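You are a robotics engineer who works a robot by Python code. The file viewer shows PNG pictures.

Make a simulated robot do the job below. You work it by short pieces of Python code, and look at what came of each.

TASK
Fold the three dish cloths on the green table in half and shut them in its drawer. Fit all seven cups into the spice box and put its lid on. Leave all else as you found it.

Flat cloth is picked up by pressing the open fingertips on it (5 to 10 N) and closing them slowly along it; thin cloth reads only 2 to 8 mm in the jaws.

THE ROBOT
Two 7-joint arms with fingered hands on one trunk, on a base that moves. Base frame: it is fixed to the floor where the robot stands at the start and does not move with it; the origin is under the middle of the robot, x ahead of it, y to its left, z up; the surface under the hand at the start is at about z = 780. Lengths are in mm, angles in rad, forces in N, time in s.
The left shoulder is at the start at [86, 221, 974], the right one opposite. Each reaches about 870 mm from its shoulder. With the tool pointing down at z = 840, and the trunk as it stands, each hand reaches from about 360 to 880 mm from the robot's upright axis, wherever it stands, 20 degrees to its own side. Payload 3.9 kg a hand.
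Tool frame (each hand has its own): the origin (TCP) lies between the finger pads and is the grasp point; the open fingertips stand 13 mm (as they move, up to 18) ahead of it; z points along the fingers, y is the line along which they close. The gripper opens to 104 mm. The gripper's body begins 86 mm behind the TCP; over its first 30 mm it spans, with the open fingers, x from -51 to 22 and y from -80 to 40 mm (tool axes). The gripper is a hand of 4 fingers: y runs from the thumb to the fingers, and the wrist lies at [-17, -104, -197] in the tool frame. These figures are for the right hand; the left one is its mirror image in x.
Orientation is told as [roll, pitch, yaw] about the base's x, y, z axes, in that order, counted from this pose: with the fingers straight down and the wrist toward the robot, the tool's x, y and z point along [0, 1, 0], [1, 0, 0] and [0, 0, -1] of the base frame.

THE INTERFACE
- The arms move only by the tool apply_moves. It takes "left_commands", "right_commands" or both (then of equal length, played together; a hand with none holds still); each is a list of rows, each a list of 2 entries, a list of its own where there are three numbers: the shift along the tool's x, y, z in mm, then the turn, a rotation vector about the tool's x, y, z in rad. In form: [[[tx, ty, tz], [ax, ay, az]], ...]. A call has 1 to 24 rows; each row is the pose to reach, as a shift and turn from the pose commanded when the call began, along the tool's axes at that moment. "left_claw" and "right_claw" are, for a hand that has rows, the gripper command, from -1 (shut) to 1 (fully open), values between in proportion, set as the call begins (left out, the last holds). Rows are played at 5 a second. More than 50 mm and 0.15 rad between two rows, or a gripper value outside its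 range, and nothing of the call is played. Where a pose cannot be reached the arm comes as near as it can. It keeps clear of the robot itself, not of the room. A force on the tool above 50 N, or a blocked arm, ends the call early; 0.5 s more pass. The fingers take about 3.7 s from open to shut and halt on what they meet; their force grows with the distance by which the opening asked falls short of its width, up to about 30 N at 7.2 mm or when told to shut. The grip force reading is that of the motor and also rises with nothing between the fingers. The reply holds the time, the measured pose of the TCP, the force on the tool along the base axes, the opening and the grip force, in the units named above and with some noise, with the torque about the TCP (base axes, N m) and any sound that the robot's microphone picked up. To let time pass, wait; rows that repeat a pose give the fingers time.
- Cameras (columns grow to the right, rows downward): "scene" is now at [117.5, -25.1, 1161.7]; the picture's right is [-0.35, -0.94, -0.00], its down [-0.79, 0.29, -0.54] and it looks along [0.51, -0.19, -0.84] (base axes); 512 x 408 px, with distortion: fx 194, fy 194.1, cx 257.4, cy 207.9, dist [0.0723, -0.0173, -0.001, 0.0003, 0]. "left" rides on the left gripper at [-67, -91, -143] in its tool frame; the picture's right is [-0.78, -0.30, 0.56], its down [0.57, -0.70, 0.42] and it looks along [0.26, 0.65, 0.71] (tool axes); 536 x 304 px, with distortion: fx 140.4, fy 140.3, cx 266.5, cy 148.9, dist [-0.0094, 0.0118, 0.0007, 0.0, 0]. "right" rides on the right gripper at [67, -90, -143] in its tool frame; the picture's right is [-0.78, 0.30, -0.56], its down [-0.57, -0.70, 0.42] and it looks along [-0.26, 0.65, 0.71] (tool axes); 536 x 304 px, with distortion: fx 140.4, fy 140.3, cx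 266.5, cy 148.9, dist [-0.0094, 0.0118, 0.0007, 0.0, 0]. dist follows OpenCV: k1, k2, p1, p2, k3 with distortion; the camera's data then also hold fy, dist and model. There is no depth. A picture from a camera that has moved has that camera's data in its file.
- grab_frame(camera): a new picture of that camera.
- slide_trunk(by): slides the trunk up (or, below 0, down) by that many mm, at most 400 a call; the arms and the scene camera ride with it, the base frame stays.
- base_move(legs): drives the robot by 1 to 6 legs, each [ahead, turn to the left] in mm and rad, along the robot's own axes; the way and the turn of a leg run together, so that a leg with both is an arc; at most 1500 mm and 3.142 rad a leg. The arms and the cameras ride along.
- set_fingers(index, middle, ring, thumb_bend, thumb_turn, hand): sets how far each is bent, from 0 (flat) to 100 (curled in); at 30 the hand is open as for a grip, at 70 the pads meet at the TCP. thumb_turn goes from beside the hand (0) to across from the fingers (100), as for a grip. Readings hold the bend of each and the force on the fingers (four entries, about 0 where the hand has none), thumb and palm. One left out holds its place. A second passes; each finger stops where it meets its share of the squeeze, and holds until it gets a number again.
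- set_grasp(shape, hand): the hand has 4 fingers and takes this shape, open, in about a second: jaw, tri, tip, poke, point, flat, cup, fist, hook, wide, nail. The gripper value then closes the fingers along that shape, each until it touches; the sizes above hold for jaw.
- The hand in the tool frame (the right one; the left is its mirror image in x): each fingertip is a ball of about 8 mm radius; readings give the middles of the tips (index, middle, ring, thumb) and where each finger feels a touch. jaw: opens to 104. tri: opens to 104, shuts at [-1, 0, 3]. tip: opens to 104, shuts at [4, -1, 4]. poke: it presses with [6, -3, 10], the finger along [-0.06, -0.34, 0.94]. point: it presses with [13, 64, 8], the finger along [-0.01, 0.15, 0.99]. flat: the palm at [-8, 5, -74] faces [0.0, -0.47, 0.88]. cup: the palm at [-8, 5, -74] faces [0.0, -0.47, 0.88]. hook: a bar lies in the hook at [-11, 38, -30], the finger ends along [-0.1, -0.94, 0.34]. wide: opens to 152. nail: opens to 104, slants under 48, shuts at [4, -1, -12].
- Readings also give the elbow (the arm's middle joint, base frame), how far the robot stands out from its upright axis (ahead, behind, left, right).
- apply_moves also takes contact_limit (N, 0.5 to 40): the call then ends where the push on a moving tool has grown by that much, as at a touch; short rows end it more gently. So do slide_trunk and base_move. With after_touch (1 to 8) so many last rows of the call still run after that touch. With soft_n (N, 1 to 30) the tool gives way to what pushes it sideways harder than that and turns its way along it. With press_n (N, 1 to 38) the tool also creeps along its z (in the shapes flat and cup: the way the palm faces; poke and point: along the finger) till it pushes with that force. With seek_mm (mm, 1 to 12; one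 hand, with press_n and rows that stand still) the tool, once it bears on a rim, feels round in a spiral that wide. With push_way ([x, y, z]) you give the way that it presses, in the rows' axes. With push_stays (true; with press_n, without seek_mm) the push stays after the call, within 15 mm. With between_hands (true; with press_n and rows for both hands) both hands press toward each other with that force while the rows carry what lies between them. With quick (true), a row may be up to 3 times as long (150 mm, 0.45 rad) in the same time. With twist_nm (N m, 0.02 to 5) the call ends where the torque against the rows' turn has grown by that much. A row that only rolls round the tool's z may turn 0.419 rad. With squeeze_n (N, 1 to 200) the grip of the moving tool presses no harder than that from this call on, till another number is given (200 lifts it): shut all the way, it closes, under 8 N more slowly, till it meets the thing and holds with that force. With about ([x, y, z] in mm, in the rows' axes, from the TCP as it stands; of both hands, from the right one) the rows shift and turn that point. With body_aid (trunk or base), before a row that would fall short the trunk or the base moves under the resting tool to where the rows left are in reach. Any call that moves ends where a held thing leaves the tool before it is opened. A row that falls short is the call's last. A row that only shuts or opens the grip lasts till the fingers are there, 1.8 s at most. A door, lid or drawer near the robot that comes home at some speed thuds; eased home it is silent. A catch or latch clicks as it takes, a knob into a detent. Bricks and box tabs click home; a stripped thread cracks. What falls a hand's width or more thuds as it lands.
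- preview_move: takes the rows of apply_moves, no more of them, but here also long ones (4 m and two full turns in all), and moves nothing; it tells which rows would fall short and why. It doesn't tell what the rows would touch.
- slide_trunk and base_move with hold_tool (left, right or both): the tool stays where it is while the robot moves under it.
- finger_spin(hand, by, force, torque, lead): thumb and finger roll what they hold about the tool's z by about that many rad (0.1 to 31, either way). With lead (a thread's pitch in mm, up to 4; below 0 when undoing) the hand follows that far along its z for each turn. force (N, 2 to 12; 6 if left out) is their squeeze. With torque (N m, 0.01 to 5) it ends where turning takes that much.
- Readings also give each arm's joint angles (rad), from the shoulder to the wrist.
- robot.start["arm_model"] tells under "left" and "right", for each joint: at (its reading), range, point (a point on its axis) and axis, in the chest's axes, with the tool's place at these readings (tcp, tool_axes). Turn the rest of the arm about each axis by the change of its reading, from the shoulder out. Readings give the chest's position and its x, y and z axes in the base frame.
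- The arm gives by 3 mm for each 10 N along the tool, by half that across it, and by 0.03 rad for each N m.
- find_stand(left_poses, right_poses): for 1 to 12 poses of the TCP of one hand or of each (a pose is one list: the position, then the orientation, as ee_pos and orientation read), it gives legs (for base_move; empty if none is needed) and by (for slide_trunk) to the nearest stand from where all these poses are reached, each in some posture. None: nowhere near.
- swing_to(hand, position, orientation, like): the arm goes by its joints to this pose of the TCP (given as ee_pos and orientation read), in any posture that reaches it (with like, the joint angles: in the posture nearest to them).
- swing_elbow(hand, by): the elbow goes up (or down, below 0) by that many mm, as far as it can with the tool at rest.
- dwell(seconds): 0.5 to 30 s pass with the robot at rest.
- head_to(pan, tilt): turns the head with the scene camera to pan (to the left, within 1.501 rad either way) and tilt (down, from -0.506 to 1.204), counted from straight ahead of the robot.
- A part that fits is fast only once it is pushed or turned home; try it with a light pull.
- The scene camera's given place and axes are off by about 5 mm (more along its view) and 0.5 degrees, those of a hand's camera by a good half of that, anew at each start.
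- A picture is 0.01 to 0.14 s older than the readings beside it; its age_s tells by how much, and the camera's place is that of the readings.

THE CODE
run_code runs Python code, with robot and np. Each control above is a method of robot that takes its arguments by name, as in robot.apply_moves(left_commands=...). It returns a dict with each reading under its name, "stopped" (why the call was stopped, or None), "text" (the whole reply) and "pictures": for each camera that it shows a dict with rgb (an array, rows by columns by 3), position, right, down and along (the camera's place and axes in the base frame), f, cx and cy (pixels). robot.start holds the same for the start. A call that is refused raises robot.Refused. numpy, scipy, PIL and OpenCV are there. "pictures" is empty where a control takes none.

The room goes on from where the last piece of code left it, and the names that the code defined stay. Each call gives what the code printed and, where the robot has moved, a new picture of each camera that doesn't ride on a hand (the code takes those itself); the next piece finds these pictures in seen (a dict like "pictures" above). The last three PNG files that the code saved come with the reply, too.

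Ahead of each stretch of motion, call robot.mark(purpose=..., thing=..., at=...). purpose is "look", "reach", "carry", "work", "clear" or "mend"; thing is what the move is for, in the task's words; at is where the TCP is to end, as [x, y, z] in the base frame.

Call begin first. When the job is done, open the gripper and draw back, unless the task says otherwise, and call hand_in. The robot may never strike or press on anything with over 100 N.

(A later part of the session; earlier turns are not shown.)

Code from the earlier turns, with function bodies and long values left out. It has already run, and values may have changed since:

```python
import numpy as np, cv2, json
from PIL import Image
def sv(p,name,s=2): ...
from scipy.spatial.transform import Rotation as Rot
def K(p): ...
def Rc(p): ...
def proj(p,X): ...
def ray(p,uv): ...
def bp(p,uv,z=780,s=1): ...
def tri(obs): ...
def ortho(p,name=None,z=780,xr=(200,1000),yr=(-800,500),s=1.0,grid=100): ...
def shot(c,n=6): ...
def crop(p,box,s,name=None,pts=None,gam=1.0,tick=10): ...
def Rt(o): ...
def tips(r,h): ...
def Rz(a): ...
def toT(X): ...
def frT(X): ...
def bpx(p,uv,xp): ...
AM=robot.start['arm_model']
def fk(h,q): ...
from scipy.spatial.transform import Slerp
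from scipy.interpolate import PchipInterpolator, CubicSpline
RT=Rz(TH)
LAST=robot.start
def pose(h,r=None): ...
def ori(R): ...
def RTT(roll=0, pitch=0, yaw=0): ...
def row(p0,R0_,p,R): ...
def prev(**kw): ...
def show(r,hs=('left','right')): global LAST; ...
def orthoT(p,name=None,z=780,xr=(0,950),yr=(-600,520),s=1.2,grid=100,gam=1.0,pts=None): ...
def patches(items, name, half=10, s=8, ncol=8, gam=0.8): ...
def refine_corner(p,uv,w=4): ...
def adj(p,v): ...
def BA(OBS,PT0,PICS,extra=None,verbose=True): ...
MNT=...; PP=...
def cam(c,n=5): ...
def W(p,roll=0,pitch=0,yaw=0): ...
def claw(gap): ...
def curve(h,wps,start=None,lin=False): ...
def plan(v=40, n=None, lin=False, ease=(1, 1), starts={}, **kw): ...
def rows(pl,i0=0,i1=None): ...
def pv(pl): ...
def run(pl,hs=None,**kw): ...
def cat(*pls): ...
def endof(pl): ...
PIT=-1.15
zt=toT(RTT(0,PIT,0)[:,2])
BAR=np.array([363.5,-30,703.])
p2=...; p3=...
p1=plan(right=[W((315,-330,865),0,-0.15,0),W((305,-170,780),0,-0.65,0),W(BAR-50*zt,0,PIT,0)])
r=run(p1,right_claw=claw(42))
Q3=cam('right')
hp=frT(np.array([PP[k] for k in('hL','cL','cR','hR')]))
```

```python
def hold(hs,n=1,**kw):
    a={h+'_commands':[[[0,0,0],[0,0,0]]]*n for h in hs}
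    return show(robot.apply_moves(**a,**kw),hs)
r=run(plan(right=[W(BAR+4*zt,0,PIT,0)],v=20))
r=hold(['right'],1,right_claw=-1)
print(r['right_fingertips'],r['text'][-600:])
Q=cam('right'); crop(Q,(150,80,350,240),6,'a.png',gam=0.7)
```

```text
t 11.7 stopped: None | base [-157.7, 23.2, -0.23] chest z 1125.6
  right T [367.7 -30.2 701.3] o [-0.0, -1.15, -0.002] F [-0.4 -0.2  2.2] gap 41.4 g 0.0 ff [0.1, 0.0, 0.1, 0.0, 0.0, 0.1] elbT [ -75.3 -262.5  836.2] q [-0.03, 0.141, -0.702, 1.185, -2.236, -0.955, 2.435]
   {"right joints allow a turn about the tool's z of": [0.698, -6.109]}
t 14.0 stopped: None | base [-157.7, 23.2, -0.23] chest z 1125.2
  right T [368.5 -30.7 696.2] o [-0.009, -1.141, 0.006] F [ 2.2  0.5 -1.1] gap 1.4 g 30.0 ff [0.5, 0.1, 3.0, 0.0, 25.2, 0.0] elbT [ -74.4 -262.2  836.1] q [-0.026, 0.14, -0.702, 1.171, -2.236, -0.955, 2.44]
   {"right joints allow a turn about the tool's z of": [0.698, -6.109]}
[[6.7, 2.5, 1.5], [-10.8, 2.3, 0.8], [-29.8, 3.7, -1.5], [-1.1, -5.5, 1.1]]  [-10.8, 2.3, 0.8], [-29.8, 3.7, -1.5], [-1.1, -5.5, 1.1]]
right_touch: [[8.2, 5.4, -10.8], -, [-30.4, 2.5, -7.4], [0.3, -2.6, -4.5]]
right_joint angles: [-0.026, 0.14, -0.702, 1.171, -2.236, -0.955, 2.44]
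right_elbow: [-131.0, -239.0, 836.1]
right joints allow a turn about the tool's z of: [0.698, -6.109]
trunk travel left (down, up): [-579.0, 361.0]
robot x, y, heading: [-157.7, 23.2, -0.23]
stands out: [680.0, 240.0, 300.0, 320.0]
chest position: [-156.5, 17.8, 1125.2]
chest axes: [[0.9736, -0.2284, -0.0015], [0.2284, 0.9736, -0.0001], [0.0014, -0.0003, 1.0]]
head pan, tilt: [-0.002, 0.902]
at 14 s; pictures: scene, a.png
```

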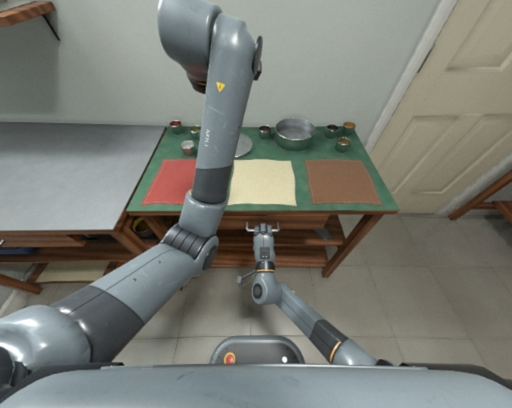

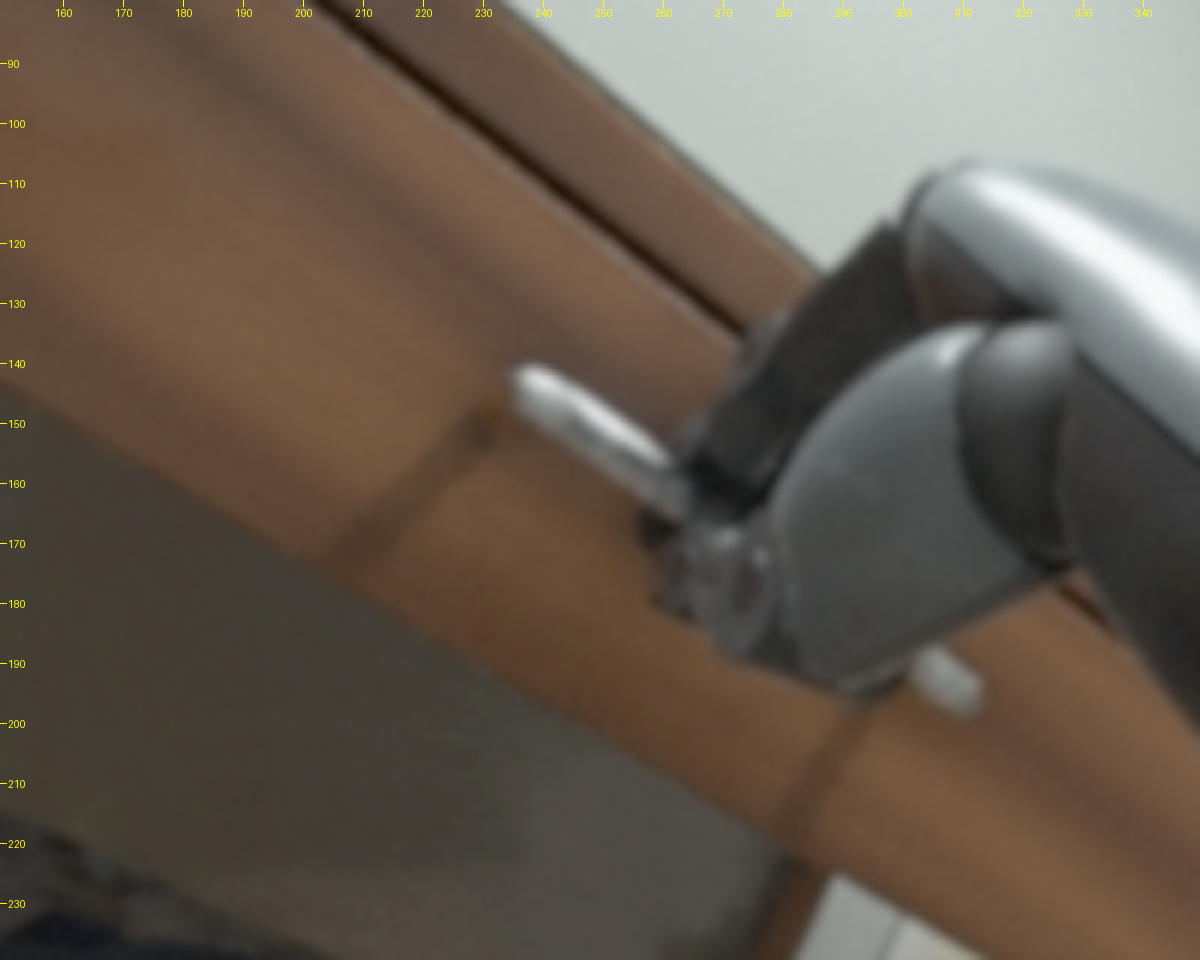

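```python
p0,r0=pose('right'); GR0=toT(p0)
robot.mark(purpose='work',thing='drawer',at=frT(GR0-[280,0,0]).tolist())
r=run(plan(right=[(frT(GR0-[190,0,0]),r0)],v=25),soft_n=6)
S=cam('scene'); crop(S,(170,150,370,320),7,'a.png',gam=0.7)
```

```text
t 16.4 stopped: None | base [-157.7, 23.2, -0.23] chest z 1125.3
  right T [178.5 -30.5 695.9] o [-0.007, -1.148, 0.012] F [ 2.6  2.7 -2.5] gap 0.0 g 29.9 ff [3.2, 0.0, 2.8, 0.0, 29.5, 0.0] elbT [-189.8 -303.9  859.2] q [-0.386, 0.321, -0.935, 1.445, -2.292, -1.203, 2.368]
   {"right joints allow a turn about the tool's z of": [1.047, -2.269]}
at 16 s; pictures: scene, a.png
```

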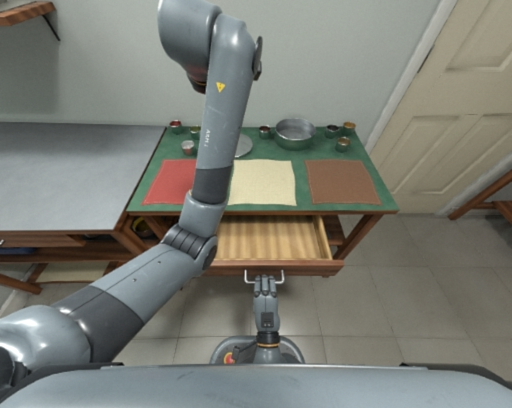

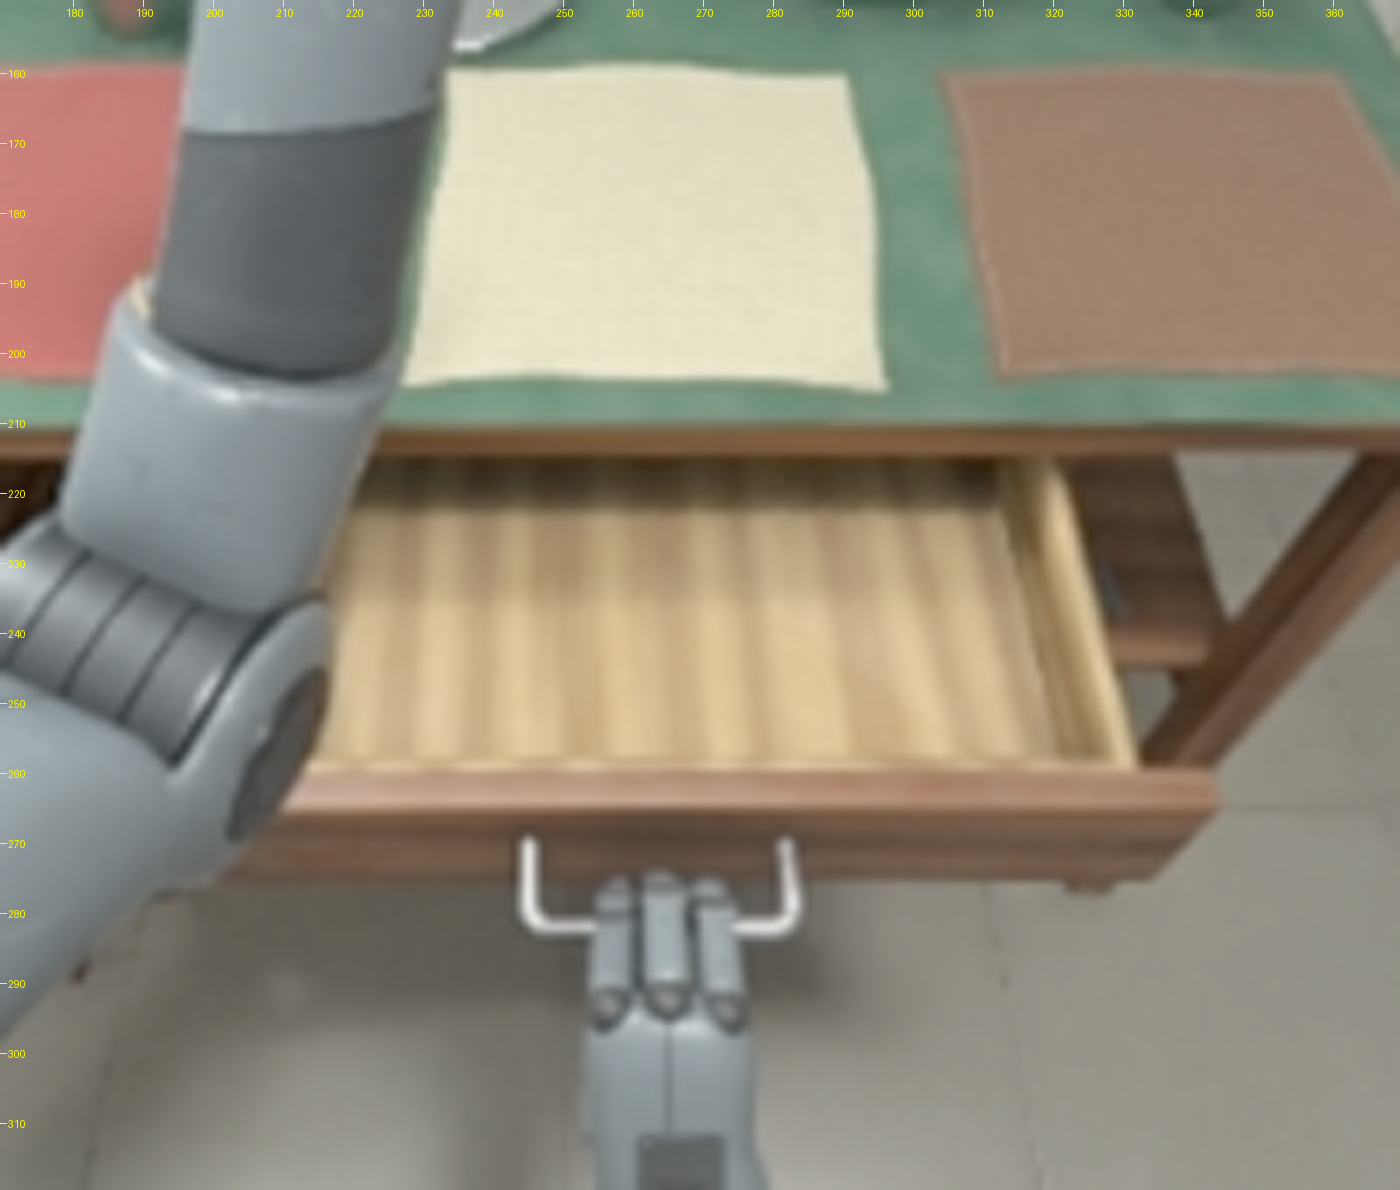

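```python
p0,r0=pose('right')
pl=plan(right=[(frT(GR0-[290,0,0]),r0)],v=20); pv(pl)
r=run(pl,contact_limit=8)
S=cam('scene'); crop(S,(170,180,370,340),7,'a.png',gam=0.7)
```

```text
preview 7 every row is in reach
t 20.8 stopped: None | base [-157.7, 23.2, -0.23] chest z 1126.1
  right T [ 79.5 -30.5 695.8] o [-0.005, -1.148, 0.008] F [ 2.3  1.9 -2.8] gap 0.0 g 30.4 ff [3.4, 0.1, 2.8, 0.0, 29.9, 0.1] elbT [-234.3 -312.   881. ] q [-0.532, 0.377, -1.037, 1.45, -2.37, -1.374, 2.375]
   {"right joints allow a turn about the tool's z of": [0.175, -2.269]}
at 21 s; pictures: scene, a.png
```

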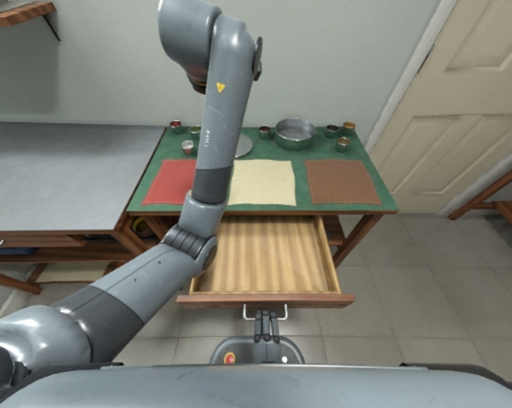

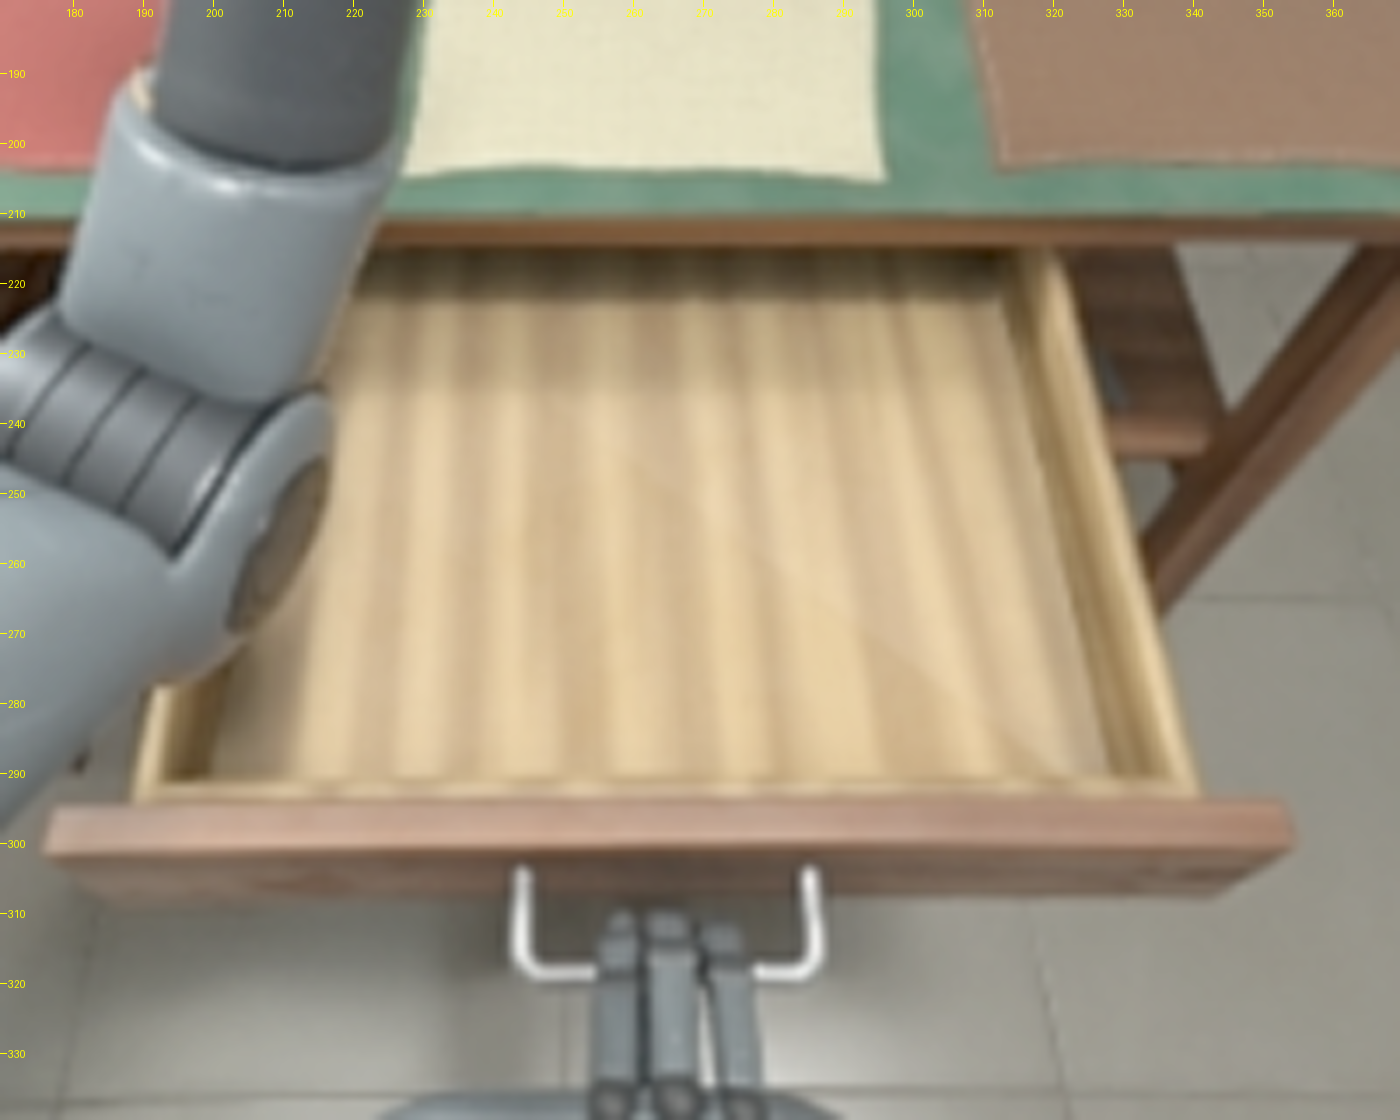

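```python
SD=S
def bpT(p,uv,z): return toT(bp(p,uv,z))
print('front',bpx(S,[(175.5,301.5),(354.5,300.5),(343,307.5),(185,308)],112))
for z in (735,745): print(z,bpT(S,[(192,292),(337,290.5),(320,218),(260,291),(260,294)],z))
for z in (660,670): print(z,bpT(S,[(199.5,290),(327.5,290),(312.5,222)],z))
print(LAST['right_joint angles'],LAST['left_joint angles'])
```

```text
front [[ 112.   216.3  718. ]
 [ 112.  -286.9  734.4]
 [ 112.  -285.2  646.1]
 [ 112.   213.3  633.5]]
735 [[ 131.9  170.   735. ]
 [ 137.  -245.7  735. ]
 [ 390.7 -249.6  735. ]
 [ 133.3  -24.7  735. ]
 [ 125.3  -24.6  735. ]]
745 [[ 129.3  166.9  745. ]
 [ 134.2 -241.9  745. ]
 [ 383.7 -245.7  745. ]
 [ 130.6  -24.6  745. ]
 [ 122.7  -24.5  745. ]]
660 [[ 157.8  170.7  660. ]
 [ 158.7 -244.7  660. ]
 [ 423.3 -244.5  660. ]]
670 [[ 155.   167.9  670. ]
 [ 156.  -241.3  670. ]
 [ 416.6 -241.1  670. ]]
[-0.532, 0.377, -1.037, 1.45, -2.37, -1.374, 2.375] [0.908, -0.143, -0.094, 1.754, -0.19, -2.011, 0.3]
at 21 s; pictures: none, as the robot has not moved
```

```python
pa=plan(right=[W((55,-33,706),0,PIT,0)],n=4)
pb=plan(right=[W((55,-50,790),0,-1.0,0),W((130,-90,865),0,-0.7,0),W((400,-139,880),0,-0.15,0),W((541,-139,822),0,0,0)],starts=endof(pa),ease=(0,1),v=44)
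n=len(pb['right'])
pbl=plan(left=[W((520,60,900),0,0,0),W((544,57,822),0,0,0)],n=n)
pv(pa); pb['left']=pbl['left']; pa['left']=[pose('left')]*4
pv(cat(pa,pb))
# on into the drawer
pc=plan(left=[W((544,57,797)),W((520,57,900)),W((380,57,850)),W((370,57,775)),W((260,57,677)),W((200,57,677))],right=[W((541,-139,797)),W((520,-139,900)),W((380,-139,850)),W((370,-139,775)),W((260,-139,677)),W((200,-139,677))],starts=endof(pb))
pv(cat(pa,pb,pc))
```

```text
preview 4 every row is in reach
preview 20 right hand would fall short: row 8, 9, 10, 11, 12, 13, 14, 15, 16, 17, 18, 19, 20 (row 8: the arm would meet the robot's body; short by 3.0 mm and 0.0 rad; another posture of the arm reaches the last pose; with body_aid the robot looks for a place from which the rows are in reach)
preview 38 right hand would fall short: row 6, 7, 8, 9, 10, 11, 12, 13, 14, 15, 16, 17, 18, 19, 20, 21, 22, 23, 24 (row 6: the arm would meet the robot's body; short by 36.0 mm and 0.087 rad; another posture of the arm reaches the last pose; with body_aid the robot looks for a place from which the rows are in reach)
at 21 s; pictures: scene
```

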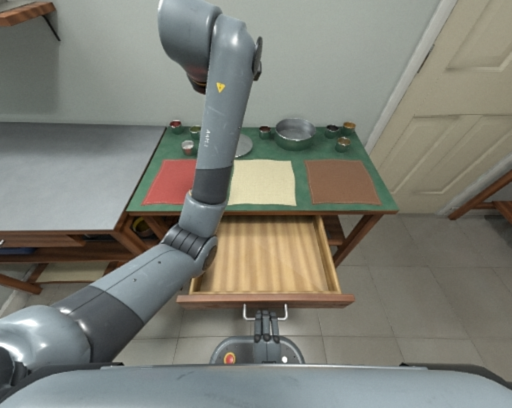

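```python
def pvt(pl):
    n=len(next(iter(pl.values())))
    if n>24:
        idx=np.unique(np.linspace(0,n-1,24).round().astype(int)); pl={h:[w[i] for i in idx] for h,w in pl.items()}
    t=robot.preview_move(**rows(pl))['text']
    return ' | '.join(l for l in t.split('\n') if 'fingertips' not in l)
# hand model: spheres in the tool frame (right hand)
def handpts(h,gap=60):
    g=gap/2+8
    a=np.array([[9,g,4,9],[-11,g,4,9],[-33,g,1,9],[0,-g,3,9],[0,g+12,-30,12],[-30,g+12,-30,12],[0,-g-8,-35,13],[0,-45,-75,20],[0,30,-75,16],[-35,30,-75,16],[-14,-20,-100,45],[-17,-70,-152,45],[-17,-104,-197,55],[67,-90,-143,25]],float)
    if h=='left': a[:,0]*=-1
    return a
def boxd(X,lo,hi): return np.linalg.norm(np.maximum(np.maximum(np.array(lo)-X,X-np.array(hi)),0),axis=-1)
DRO=289
def room():
    f=401-DRO
    return [((388,-510,755),(915,440,781)),((f-4,-285,645),(f+26,212,756)),((f,-258,650),(400,-243,740)),((f,170,650),(400,185,740)),((f,-258,640),(400,185,660))]
def clear(pl,gap=60,boxes=None):
    out={}
    for h,w in pl.items():
        a=handpts(h,gap); m=[]
        for p,R in w:
            X=toT(p+a[:,:3]@R.T); m.append(min((boxd(X,lo,hi)-a[:,3]).min() for lo,hi in (boxes or room())))
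        out[h]=np.array(m)
    return out
import itertools,time
t0=time.time()
for y1,pit1,x2,z2,pit2 in itertools.product((-40,-110),(-1.15,-0.8,-0.5),(200,),(850,),(-1.0,-0.6,-0.3)):
    pb=plan(right=[W((52,y1,790),0,pit1,0),W((x2-60,y1*1.2,z2-10),0,(pit1+pit2)/2,0),W((330,-139,z2+10),0,pit2,0),W((541,-139,822),0,0,0)],starts=endof({'right':pa['right']}),ease=(0,1),v=44)
    pl=cat({'right':pa['right']},pb)
    print(y1,pit1,x2,z2,pit2,len(pl['right']),round(clear(pl)['right'].min()),pvt(pl)[:150])
print(time.time()-t0)
```

```text
-40 -1.15 200 850 -1.0 23 4 every row is in reach
-40 -1.15 200 850 -0.6 21 4 right hand would fall short: row 11, 12, 13, 14, 15, 16, 17, 18, 19, 20, 21 (row 11: the arm would meet the robot's body; short by 10.0 mm and 0.017 r
-40 -1.15 200 850 -0.3 21 4 right hand would fall short: row 10, 11, 12, 13, 14, 15, 16, 17, 18, 19, 20, 21 (row 10: the arm would meet the robot's body; short by 16.0 mm and 0.0
-40 -0.8 200 850 -1.0 24 4 every row is in reach
-40 -0.8 200 850 -0.6 22 4 right hand would fall short: row 10, 11, 12, 13, 14, 15, 16, 17, 18, 19, 20, 21, 22 (row 10: the arm would meet the robot's body; short by 26.0 mm and
-40 -0.8 200 850 -0.3 22 4 right hand would fall short: row 9, 10, 11, 12, 13, 14, 15, 16, 17, 18, 19, 20, 21, 22 (row 9: the arm would meet the robot's body; short by 24.0 mm a
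-40 -0.5 200 850 -1.0 27 4 right hand would fall short: row 10 (row 10: the arm would meet the robot's body; short by 39.0 mm and 0.087 rad; another posture of the arm reaches t
-40 -0.5 200 850 -0.6 24 4 right hand would fall short: row 10, 11, 12, 13, 14, 15, 16, 17, 18, 19, 20, 21, 22, 23, 24 (row 10: the arm would meet the robot's body; short by 11.
-40 -0.5 200 850 -0.3 24 4 right hand would fall short: row 10, 11, 12, 13, 14, 15, 16, 17, 18, 19, 20, 21, 22, 23, 24 (row 10: the arm would meet the robot's body; short by 13.
-110 -1.15 200 850 -1.0 23 4 right hand would fall short: row 5, 6 (row 5: the arm would meet the robot's body; short by 24.0 mm and 0.0 rad; another posture of the arm reaches th
-110 -1.15 200 850 -0.6 21 4 right hand would fall short: row 5, 6, 12, 13, 14, 15, 16, 17, 18, 19, 20, 21 (row 5: the arm would meet the robot's body; short by 21.0 mm and 0.0 ra
-110 -1.15 200 850 -0.3 22 4 right hand would fall short: row 5, 6, 11, 12, 13, 14, 15, 16, 17, 18, 19, 20, 21, 22 (row 5: the arm would meet the robot's body; short by 22.0 mm an
-110 -0.8 200 850 -1.0 23 4 right hand would fall short: row 5 (row 5: the arm would meet the robot's body; short by 18.0 mm and 0.052 rad; another posture of the arm reaches the
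-110 -0.8 200 850 -0.6 21 4 right hand would fall short: row 5, 10, 11, 12, 13, 14, 15, 16, 17, 18, 19, 20, 21 (row 5: the arm would meet the robot's body; short by 17.0 mm and 0
-110 -0.8 200 850 -0.3 21 4 right hand would fall short: row 5, 9, 10, 11, 12, 13, 14, 15, 16, 17, 18, 19, 20, 21 (row 5: the arm would meet the robot's body; short by 17.0 mm an
-110 -0.5 200 850 -1.0 26 4 right hand would fall short: row 5, 9, 10 (row 5: the arm would meet the robot's body; short by 20.0 mm and 0.122 rad; another posture of the arm reac
-110 -0.5 200 850 -0.6 23 4 right hand would fall short: row 5, 10, 11, 12, 13, 14, 15, 16, 17, 18, 19, 20, 21, 22, 23 (row 5: the arm would meet the robot's body; short by 22.0 
-110 -0.5 200 850 -0.3 23 4 right hand would fall short: row 5, 10, 11, 12, 13, 14, 15, 16, 17, 18, 19, 20, 21, 22, 23 (row 5: the arm would meet the robot's body; short by 22.0 
3.5624992847442627
at 21 s; pictures: scene
```

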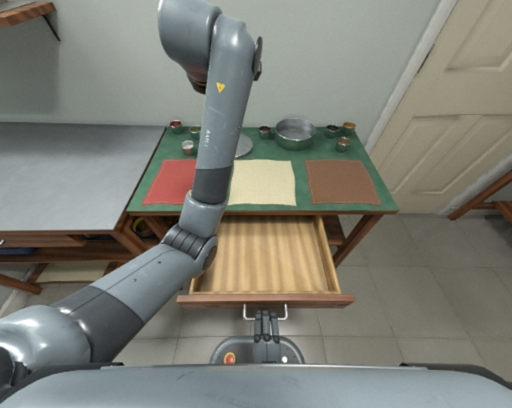

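```python
def chest(r=None):
    r=r or LAST; return np.array(r['chest position']),np.array(r['chest axes']).T
def ikstep(h,q,p,R,ch,iters=20,qpref=None):
    c,Rch=ch; p=Rch.T@(p-c); R=Rch.T@R; rg=np.array(AM[h]['range']); q=q.copy()
    for it in range(iters):
        t,Rq,pts,axs=fk(h,q)
        e=np.r_[(p-t)/1000,Rot.from_matrix(R@Rq.T).as_rotvec()*.3]
        J=np.r_[np.cross(axs,(t-pts)/1000).T,axs.T*.3]
        dq=J.T@np.linalg.solve(J@J.T+1e-5*np.eye(6),e)
        q=np.clip(q+dq*min(1,.3/max(abs(dq).max(),1e-9)),rg[:,0],rg[:,1])
        if np.linalg.norm(e)<1e-4: break
    t,Rq,pts,axs=fk(h,q)
    return q,np.linalg.norm(p-t),toT(c+pts@Rch.T)
def sim(pl,every=2,ch=None,q0={}):
    for h,w in pl.items():
        q=np.array(q0.get(h,LAST[h+'_joint angles']))
        for i,(p,R) in enumerate(w):
            q,e,pts=ikstep(h,q,p,R,ch or chest())
            if i%every==0 or i==len(w)-1: print(h[0],i,toT(p).round(),'q',q.round(2).tolist(),'err',round(e),'elb',pts[3].round())
pb=plan(right=[W((52,-40,790),0,-1.12,0),W((140,-55,845),0,-1.05,0),W((330,-139,865),0,-0.95,0),W((541,-139,822),0,0,0)],starts=endof({'right':pa['right']}),ease=(0,1),v=44)
pb['left']=plan(left=[W((520,60,900),0,0,0),W((544,57,822),0,0,0)],n=len(pb['right']))['left']
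pc=plan(left=[W((544,57,797)),W((520,57,900)),W((380,57,850)),W((370,57,775)),W((260,57,677)),W((200,57,677))],right=[W((541,-139,797)),W((520,-139,900)),W((380,-139,850)),W((370,-139,775)),W((260,-139,677)),W((200,-139,677))],starts=endof(pb))
al=cat(pa,pb,pc)
print(pvt(cat(pa,pb)));print(pvt(al)); print(clear(cat(pa,pb)))
sim(al,3)
```

```text
every row is in reach
every row is in reach
{'right': array([ 4.3, 13.1, 21.3, 24.8, 36.5, 60.9, 50.8, 37.8, 46.6, 58.1, 71.9, 85.5, 83.4, 83.2, 68.7, 53.4, 45.5, 44.3, 42.3, 39.1, 34.7, 30.9, 28. ]), 'left': array([261. , 261. , 261. , 261. , 256.6, 246.9, 233.9, 220.9, 207.7, 194.4, 181.1, 167.6, 154.1, 140.5, 126.8, 113.1,  99.3,  85.3,  71.1,  56.8,
        42.5,  32.3,  28. ])}
r 0 [ 75. -31. 698.] q [-0.54, 0.38, -1.04, 1.46, -2.37, -1.38, 2.37] err 0 elb [-236. -313.  883.]
r 3 [ 55. -33. 706.] q [-0.58, 0.41, -1.06, 1.49, -2.39, -1.41, 2.36] err 0 elb [-247. -318.  891.]
r 6 [ 67. -44. 812.] q [-0.71, 0.58, -1.08, 1.96, -2.32, -1.22, 2.14] err 0 elb [-277. -358.  931.]
r 9 [180. -70. 852.] q [-0.63, 0.53, -0.88, 2.16, -2.04, -0.88, 1.95] err 0 elb [-255. -351.  911.]
r 12 [ 291. -128.  864.] q [-0.49, 0.42, -0.6, 2.15, -1.69, -0.58, 1.76] err 0 elb [-214. -336.  880.]
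r 15 [ 383. -144.  863.] q [-0.2, 0.25, -0.55, 2.1, -0.82, -0.69, 0.93] err 0 elb [-126. -298.  844.]
r 18 [ 467. -147.  849.] q [0.24, 0.26, -0.46, 1.9, -0.22, -1.13, 0.65] err 0 elb [  10. -299.  858.]
r 21 [ 534. -140.  825.] q [0.61, 0.21, -0.39, 1.46, 0.1, -1.32, 0.54] err 0 elb [ 111. -269.  910.]
r 24 [ 541. -139.  802.] q [0.64, 0.19, -0.39, 1.36, 0.12, -1.28, 0.54] err 0 elb [ 116. -264.  913.]
r 27 [ 514. -139.  900.] q [0.69, 0.21, -0.34, 1.6, 0.15, -1.56, 0.52] err 0 elb [ 128. -268.  925.]
r 30 [ 399. -139.  866.] q [0.34, 0.22, -0.43, 2.03, 0.02, -1.67, 0.56] err 0 elb [  38. -285.  866.]
r 33 [ 370. -139.  777.] q [0.13, 0.26, -0.52, 2.0, -0.08, -1.44, 0.61] err 0 elb [ -25. -298.  848.]
r 36 [ 301. -139.  691.] q [-0.14, 0.31, -0.63, 2.01, -0.24, -1.2, 0.7] err 0 elb [-110. -311.  845.]
r 39 [ 211. -139.  677.] q [-0.42, 0.38, -0.72, 2.16, -0.42, -1.11, 0.77] err 0 elb [-195. -324.  867.]
r 40 [ 200. -139.  677.] q [-0.45, 0.39, -0.73, 2.18, -0.44, -1.1, 0.78] err 0 elb [-205. -325.  872.]
l 0 [ 444.   61. 1055.] q [0.91, -0.15, -0.09, 1.75, -0.19, -2.01, 0.3] err 1 elb [152. 120. 966.]
l 3 [ 444.   61. 1055.] q [0.91, -0.16, -0.09, 1.75, -0.2, -2.01, 0.29] err 0 elb [152. 118. 966.]
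l 6 [ 460.   62. 1028.] q [0.86, -0.15, -0.09, 1.71, -0.2, -1.92, 0.3] err 0 elb [145. 122. 955.]
l 9 [482.  62. 989.] q [0.8, -0.14, -0.11, 1.65, -0.19, -1.8, 0.31] err 0 elb [136. 128. 943.]
l 12 [501.  61. 948.] q [0.76, -0.13, -0.12, 1.57, -0.19, -1.68, 0.32] err 0 elb [128. 133. 933.]
l 15 [517.  60. 907.] q [0.72, -0.12, -0.13, 1.48, -0.18, -1.56, 0.34] err 0 elb [122. 138. 925.]
l 18 [532.  59. 865.] q [0.7, -0.12, -0.14, 1.39, -0.18, -1.44, 0.36] err 0 elb [118. 141. 920.]
l 21 [543.  57. 826.] q [0.68, -0.11, -0.15, 1.28, -0.18, -1.33, 0.39] err 0 elb [115. 144. 918.]
l 24 [543.  57. 802.] q [0.66, -0.11, -0.16, 1.24, -0.18, -1.27, 0.4] err 0 elb [110. 145. 913.]
l 27 [514.  57. 900.] q [0.7, -0.13, -0.14, 1.49, -0.19, -1.55, 0.35] err 0 elb [117. 137. 921.]
l 30 [398.  57. 866.] q [0.29, -0.2, -0.34, 1.92, -0.34, -1.63, 0.32] err 0 elb [ 17. 132. 863.]
l 33 [370.  57. 777.] q [0.05, -0.15, -0.43, 1.9, -0.37, -1.4, 0.38] err 0 elb [-46. 149. 844.]
l 36 [301.  57. 691.] q [-0.25, -0.08, -0.56, 1.92, -0.46, -1.16, 0.47] err 0 elb [-132.  167.  841.]
l 39 [211.  57. 677.] q [-0.55, 0.02, -0.7, 2.07, -0.6, -1.05, 0.54] err 0 elb [-220.  182.  867.]
l 40 [200.  57. 677.] q [-0.59, 0.03, -0.72, 2.09, -0.62, -1.03, 0.56] err 0 elb [-231.  184.  872.]
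at 21 s; pictures: scene
```

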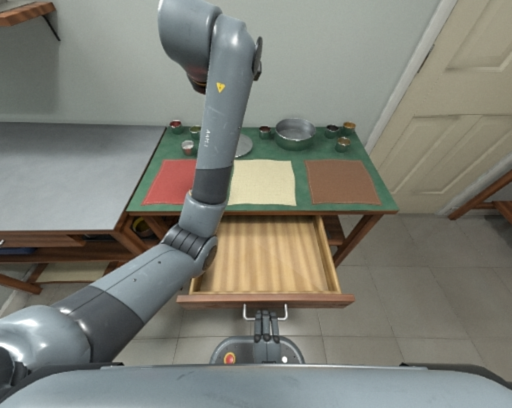

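```python
robot.mark(purpose='clear',thing='drawer handle',at=frT([55,-33,706]).tolist())
r=hold(['right'],1,right_claw=claw(36))
robot.mark(purpose='reach',thing='yellow dish cloth',at=frT([541,-139,795]).tolist())
pb=plan(right=[W((56,-33,705),0,PIT,0),W((52,-40,790),0,-1.12,0),W((140,-55,845),0,-1.05,0),W((330,-139,865),0,-0.95,0),W((541,-139,822),0,0,0)],v=44)
pb['left']=plan(left=[W((520,60,900),0,0,0),W((544,57,822),0,0,0)],n=len(pb['right']))['left']
print(clear(pb,45)['right'][:8])
if pv(pb):
    r=run(pb,right_claw=claw(62),left_claw=claw(62))
    print(r['right_fingertips'],r['left_fingertips'])
    Qy=cam('right');Ly=cam('left');S=cam('scene')
    a=orthoT(Qy,None,783,(350,750),(-250,150),1.8,50);b=orthoT(Ly,None,783,(350,750),(-250,150),1.8,50)
    Image.fromarray(np.hstack([b,a])).save('a.png')
    Image.fromarray(cv2.resize(np.vstack([Ly['rgb'],Qy['rgb']]),None,fx=2,fy=2,interpolation=cv2.INTER_CUBIC)).save('b.png')
```

```text
t 23.5 stopped: None | base [-157.7, 23.2, -0.23] chest z 1126.1
  right T [ 80.5 -30.5 694.6] o [-0.003, -1.15, 0.007] F [-0.2  0.2  2.4] gap 37.6 g 0.1 ff [0.0, 0.0, 0.1, 0.0, 0.0, 0.0] elbT [-233.3 -311.7  881. ] q [-0.529, 0.374, -1.035, 1.445, -2.368, -1.374, 2.377]
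   {"right joints allow a turn about the tool's z of": [0.175, -2.269]}
[18.7 28.8 42.8 56.7 43.7 49.3 58.7 73.7]
preview 20 right hand would fall short: row 3 (row 3: the arm would meet the robot's body; short by 20.0 mm and 0.0 rad; another posture of the arm reaches the last pose; with body_aid the robot looks for a place from which the rows are in reach)
at 24 s; pictures: scene
```

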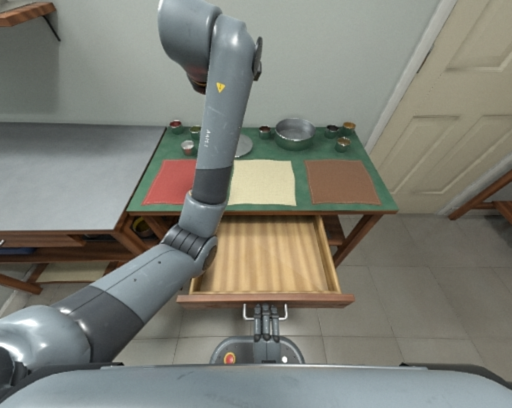

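```python
for xb,yb in ((62,-30),(62,-15),(65,-15)):
    pb=plan(right=[W((xb,-30,703),0,PIT,0),W((xb+3,yb,785),0,-1.08,0),W((145,-45,845),0,-1.05,0),W((330,-139,865),0,-0.95,0),W((541,-139,822),0,0,0)],v=42)
    pb['left']=plan(left=[W((520,60,900),0,0,0),W((544,57,822),0,0,0)],n=len(pb['right']))['left']
    ok=pv(pb)
    if ok: break
print(clear(pb,62)['right'][:8],[toT(w[0]).round() for w in pb['right'][:4]])
if ok:
    r=run(pb,right_claw=claw(62),left_claw=claw(62))
    print(r['right_fingertips'],r['left_fingertips'])
    Qy=cam('right');Ly=cam('left');S=cam('scene')
    a=orthoT(Qy,None,783,(350,750),(-250,150),1.8,50);b=orthoT(Ly,None,783,(350,750),(-250,150),1.8,50)
    Image.fromarray(np.hstack([b,a])).save('a.png')
    Image.fromarray(cv2.resize(np.vstack([Ly['rgb'],Qy['rgb']]),None,fx=2,fy=2,interpolation=cv2.INTER_CUBIC)).save('b.png')
```

```text
preview 20 every row is in reach
[14.5 16.5 40.3 44.1 32.5 44.3 55.2 69.2] [array([ 65., -30., 700.]), array([ 62., -30., 722.]), array([ 64., -30., 767.]), array([ 72., -31., 800.])]
t 27.9 stopped: None | base [-157.7, 23.2, -0.23] chest z 1126.4
  right T [ 537.1 -140.   827.9] o [0.0, 0.0, -0.002] F [-0.1 -0.4  0.4] gap 60.7 g 0.1 ff [0.0, 0.1, 0.0, 0.0, 0.0, 0.0] elbT [ 121.4 -275.8  920.9] q [0.663, 0.243, -0.419, 1.424, 0.169, -1.349, 0.567]
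  left T [544.1  57.9 822.1] o [0.005, 0.0, 0.0] F [-0.1  0.2  0.1] gap 62.5 g 0.1 ff [0.0, 0.1, 0.1, 0.1, 0.1, 0.0] elbT [136.2 221.  930.1] q [0.724, 0.204, -0.503, 1.34, 0.15, -1.325, 0.661]
   {"left joints allow a turn about the tool's z of": [1.571, -0.524], "right joints allow a turn about the tool's z of": [0.524, -1.571]}
[[9.6, 37.9, 4.0], [-11.1, 39.3, 4.1], [-33.4, 39.1, 0.3], [-0.2, -40.0, 2.6]] [[-9.9, 38.8, 3.3], [11.2, 38.8, 3.9], [32.9, 38.8, -0.3], [-0.4, -39.6, 3.2]]
at 28 s; pictures: scene, a.png, b.png
```

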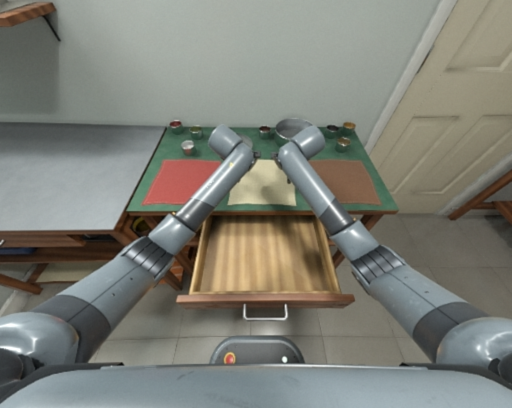

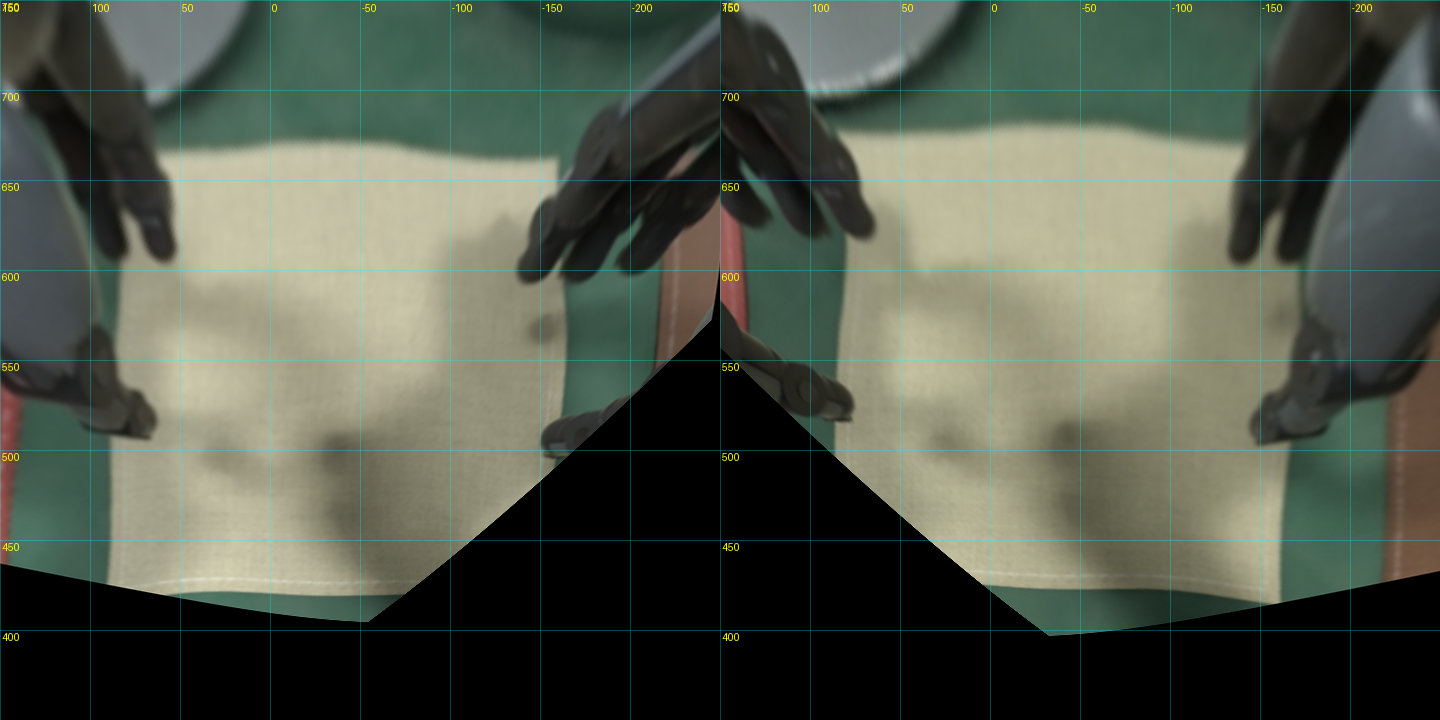

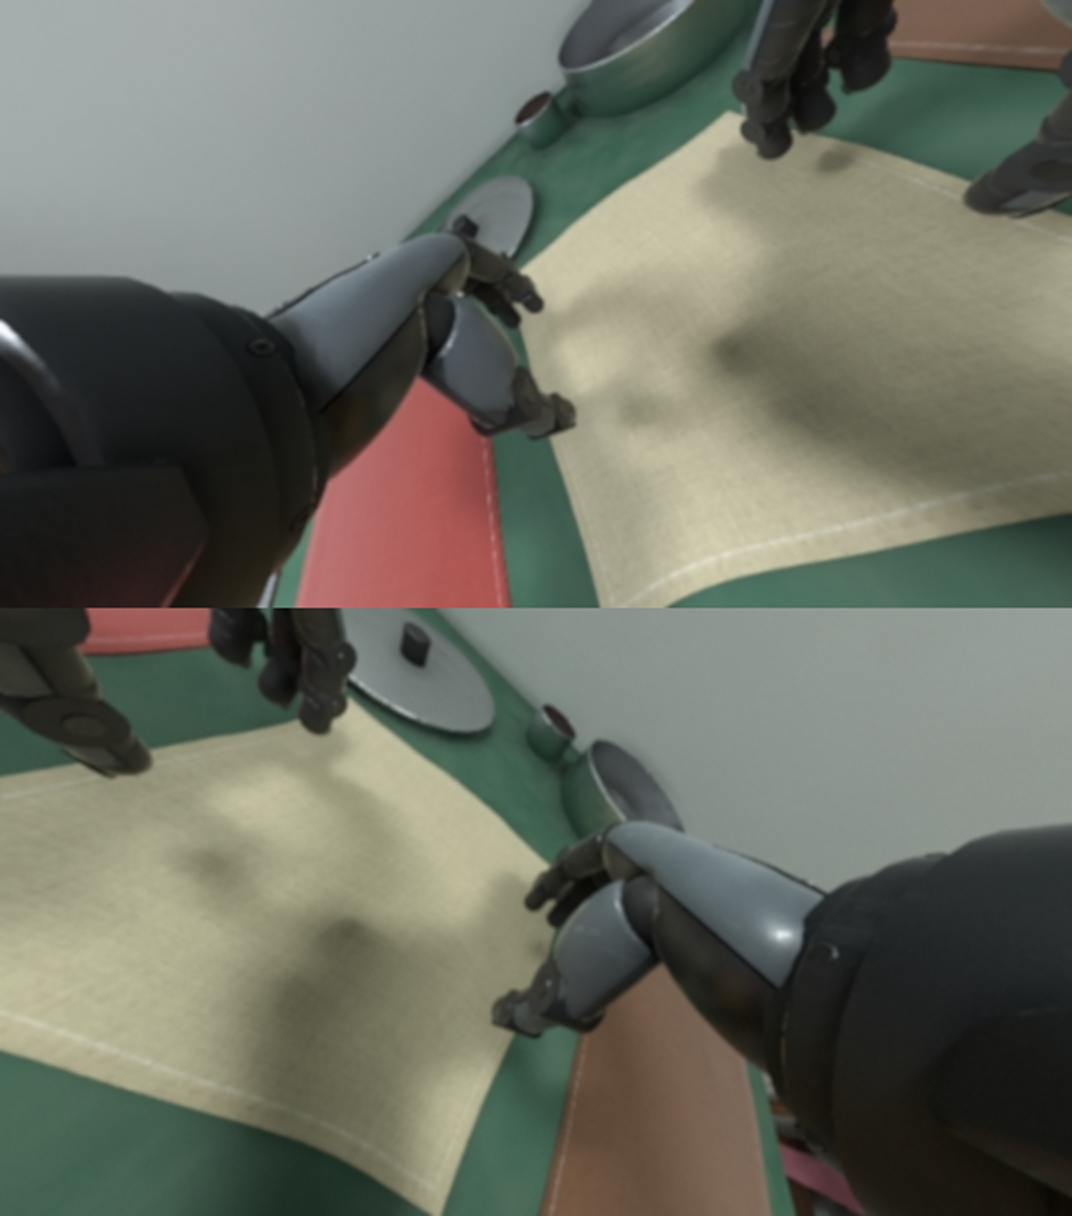

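```python
r=run(plan(right=[W((542,-138,803))],left=[W((544,57,803))],n=3))
r=hold(['left','right'],6,press_n=7)
print(r['text'])
```

```text
t 28.9 stopped: None | base [-157.7, 23.2, -0.23] chest z 1125.4
  right T [ 542.3 -139.2  802.7] o [-0.0, -0.003, -0.003] F [-0.3 -0.3  0.4] gap 60.7 g 0.1 ff [0.0, 0.1, 0.1, 0.1, 0.0, 0.1] elbT [ 119.5 -272.   918.1] q [0.654, 0.232, -0.436, 1.361, 0.154, -1.278, 0.578]
  left T [543.3  56.8 801.9] o [-0.004, 0.0, 0.0] F [-0.2  0.1  0.2] gap 62.5 g 0.0 ff [0.0, 0.1, 0.0, 0.0, 0.0, 0.0] elbT [133.7 226.6 927.1] q [0.71, 0.225, -0.545, 1.321, 0.169, -1.274, 0.696]
   {"left joints allow a turn about the tool's z of": [1.571, -0.524], "right joints allow a turn about the tool's z of": [0.349, -1.571]}
t 30.5 stopped: None | base [-157.7, 23.2, -0.23] chest z 1125.5
  left T [543.5  56.5 790.4] o [-0.004, -0.005, -0.0] F [-0.2  0.8  6. ] gap 62.6 g 0.1 ff [0.0, 0.0, 0.0, 0.0, 0.1, 0.1] elbT [131.  224.8 925. ] q [0.702, 0.22, -0.553, 1.293, 0.157, -1.239, 0.702]
  right T [ 542.3 -138.6  797.1] o [-0.002, -0.014, -0.004] F [-0.1 -1.6  5.3] gap 60.5 g 0.0 ff [0.0, 0.0, 0.0, 0.1, 0.1, 0.1] elbT [ 117.7 -271.6  916. ] q [0.646, 0.229, -0.443, 1.351, 0.141, -1.251, 0.583]
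   {"left joints allow a turn about the tool's z of": [1.396, -0.524], "right joints allow a turn about the tool's z of": [0.349, -1.396]}
clock: 30.5
left_ee_pos: [542.4, -66.2, 790.4]
left_orientation: [-0.004, -0.005, -0.225]
left_force: [0.0, 0.8, 6.0]
left_mean force: [-0.06, 0.15, 1.64]
left_moment: [0.03, 0.01, 0.01]
left_finger_gap: 62.6
left_grip_force: 0.1
left_shape: jaw
left_bend: [46.0, 47.0, 46.0, 46.0, 99.0]
left_finger forces: [0.0, 0.0, 0.0, 0.0, 0.1, 0.1]
left_fingertips: [[-9.9, 38.8, 3.3], [11.2, 37.5, 3.6], [32.9, 38.8, -0.3], [-0.4, -39.6, 3.2]]
left_joint angles: [0.702, 0.22, -0.553, 1.293, 0.157, -1.239, 0.702]
left_elbow: [177.9, 189.9, 925.0]
right_ee_pos: [497.7, -256.1, 797.1]
right_orientation: [-0.002, -0.014, -0.229]
right_force: [-0.4, -1.5, 5.3]
right_mean force: [-0.59, -0.88, 3.3]
right_moment: [-0.08, -0.19, -0.02]
right_finger_gap: 60.5
right_grip_force: 0.0
right_shape: jaw
right_bend: [46.0, 46.0, 46.0, 47.0, 99.0]
right_finger forces: [0.0, 0.0, 0.0, 0.1, 0.1, 0.1]
right_fingertips: [[9.6, 37.9, 4.0], [-11.1, 39.3, 4.1], [-33.4, 39.1, 0.3], [-0.2, -40.0, 2.6]]
right_joint angles: [0.646, 0.229, -0.443, 1.351, 0.141, -1.251, 0.583]
right_elbow: [54.1, -291.0, 916.0]
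left joints allow a turn about the tool's z of: [1.396, -0.524]
right joints allow a turn about the tool's z of: [0.349, -1.396]
trunk travel left (down, up): [-579.0, 361.0]
robot x, y, heading: [-157.7, 23.2, -0.23]
stands out: [770.0, 240.0, 320.0, 320.0]
chest position: [-159.5, 18.3, 1125.5]
chest axes: [[0.9735, -0.2286, 0.0014], [0.2286, 0.9735, 0.0], [-0.0013, 0.0003, 1.0]]
head pan, tilt: [-0.002, 0.902]
at 31 s; pictures: scene
```

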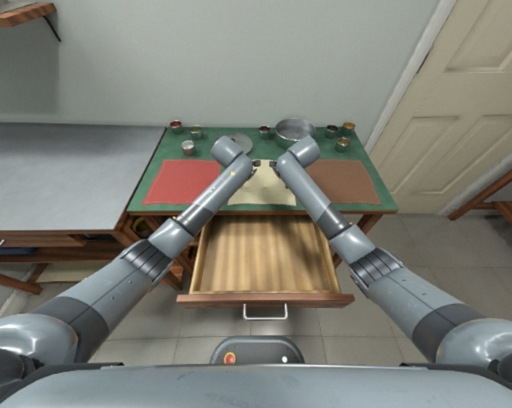

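```python
Z=[[0,0,0],[0,0,0]]
def pitchrow(h,a):
    p0,r0=pose(h); return row(p0,r0,p0,RT@Rot.from_euler('y',a).as_matrix()@RT.T@r0)
r=show(robot.apply_moves(left_commands=[Z]*4,right_commands=[pitchrow('right',-0.025)]*4,press_n=7))
print([round(v,2) for v in r['left_moment']],[round(v,2) for v in r['right_moment']])
Qy2=cam('right');Ly2=cam('left')
Image.fromarray(cv2.resize(np.vstack([Ly2['rgb'],Qy2['rgb']]),None,fx=2,fy=2,interpolation=cv2.INTER_CUBIC)).save('b.png')
```

```text
t 31.8 stopped: None | base [-157.7, 23.2, -0.23] chest z 1125.5
  left T [543.4  56.4 790.2] o [-0.002, -0.012, 0.0] F [-0.4  0.8  7.5] gap 60.7 g 0.0 ff [0.1, 0.0, 0.0, 0.0, 0.0, 0.1] elbT [130.  225.7 924. ] q [0.698, 0.22, -0.555, 1.295, 0.15, -1.234, 0.705]
  right T [ 541.9 -137.7  798. ] o [-0.004, -0.028, -0.002] F [ 1.6 -0.6  7.4] gap 63.5 g 0.0 ff [0.0, 0.0, 0.0, 0.1, 0.0, 0.0] elbT [ 114.9 -273.3  914.2] q [0.637, 0.23, -0.445, 1.363, 0.131, -1.243, 0.588]
   {"left joints allow a turn about the tool's z of": [1.396, -0.524], "right joints allow a turn about the tool's z of": [0.524, -1.571]}
[0.03, -0.07, 0.08] [0.08, 0.3, 0.03]
at 32 s; pictures: scene, b.png
```

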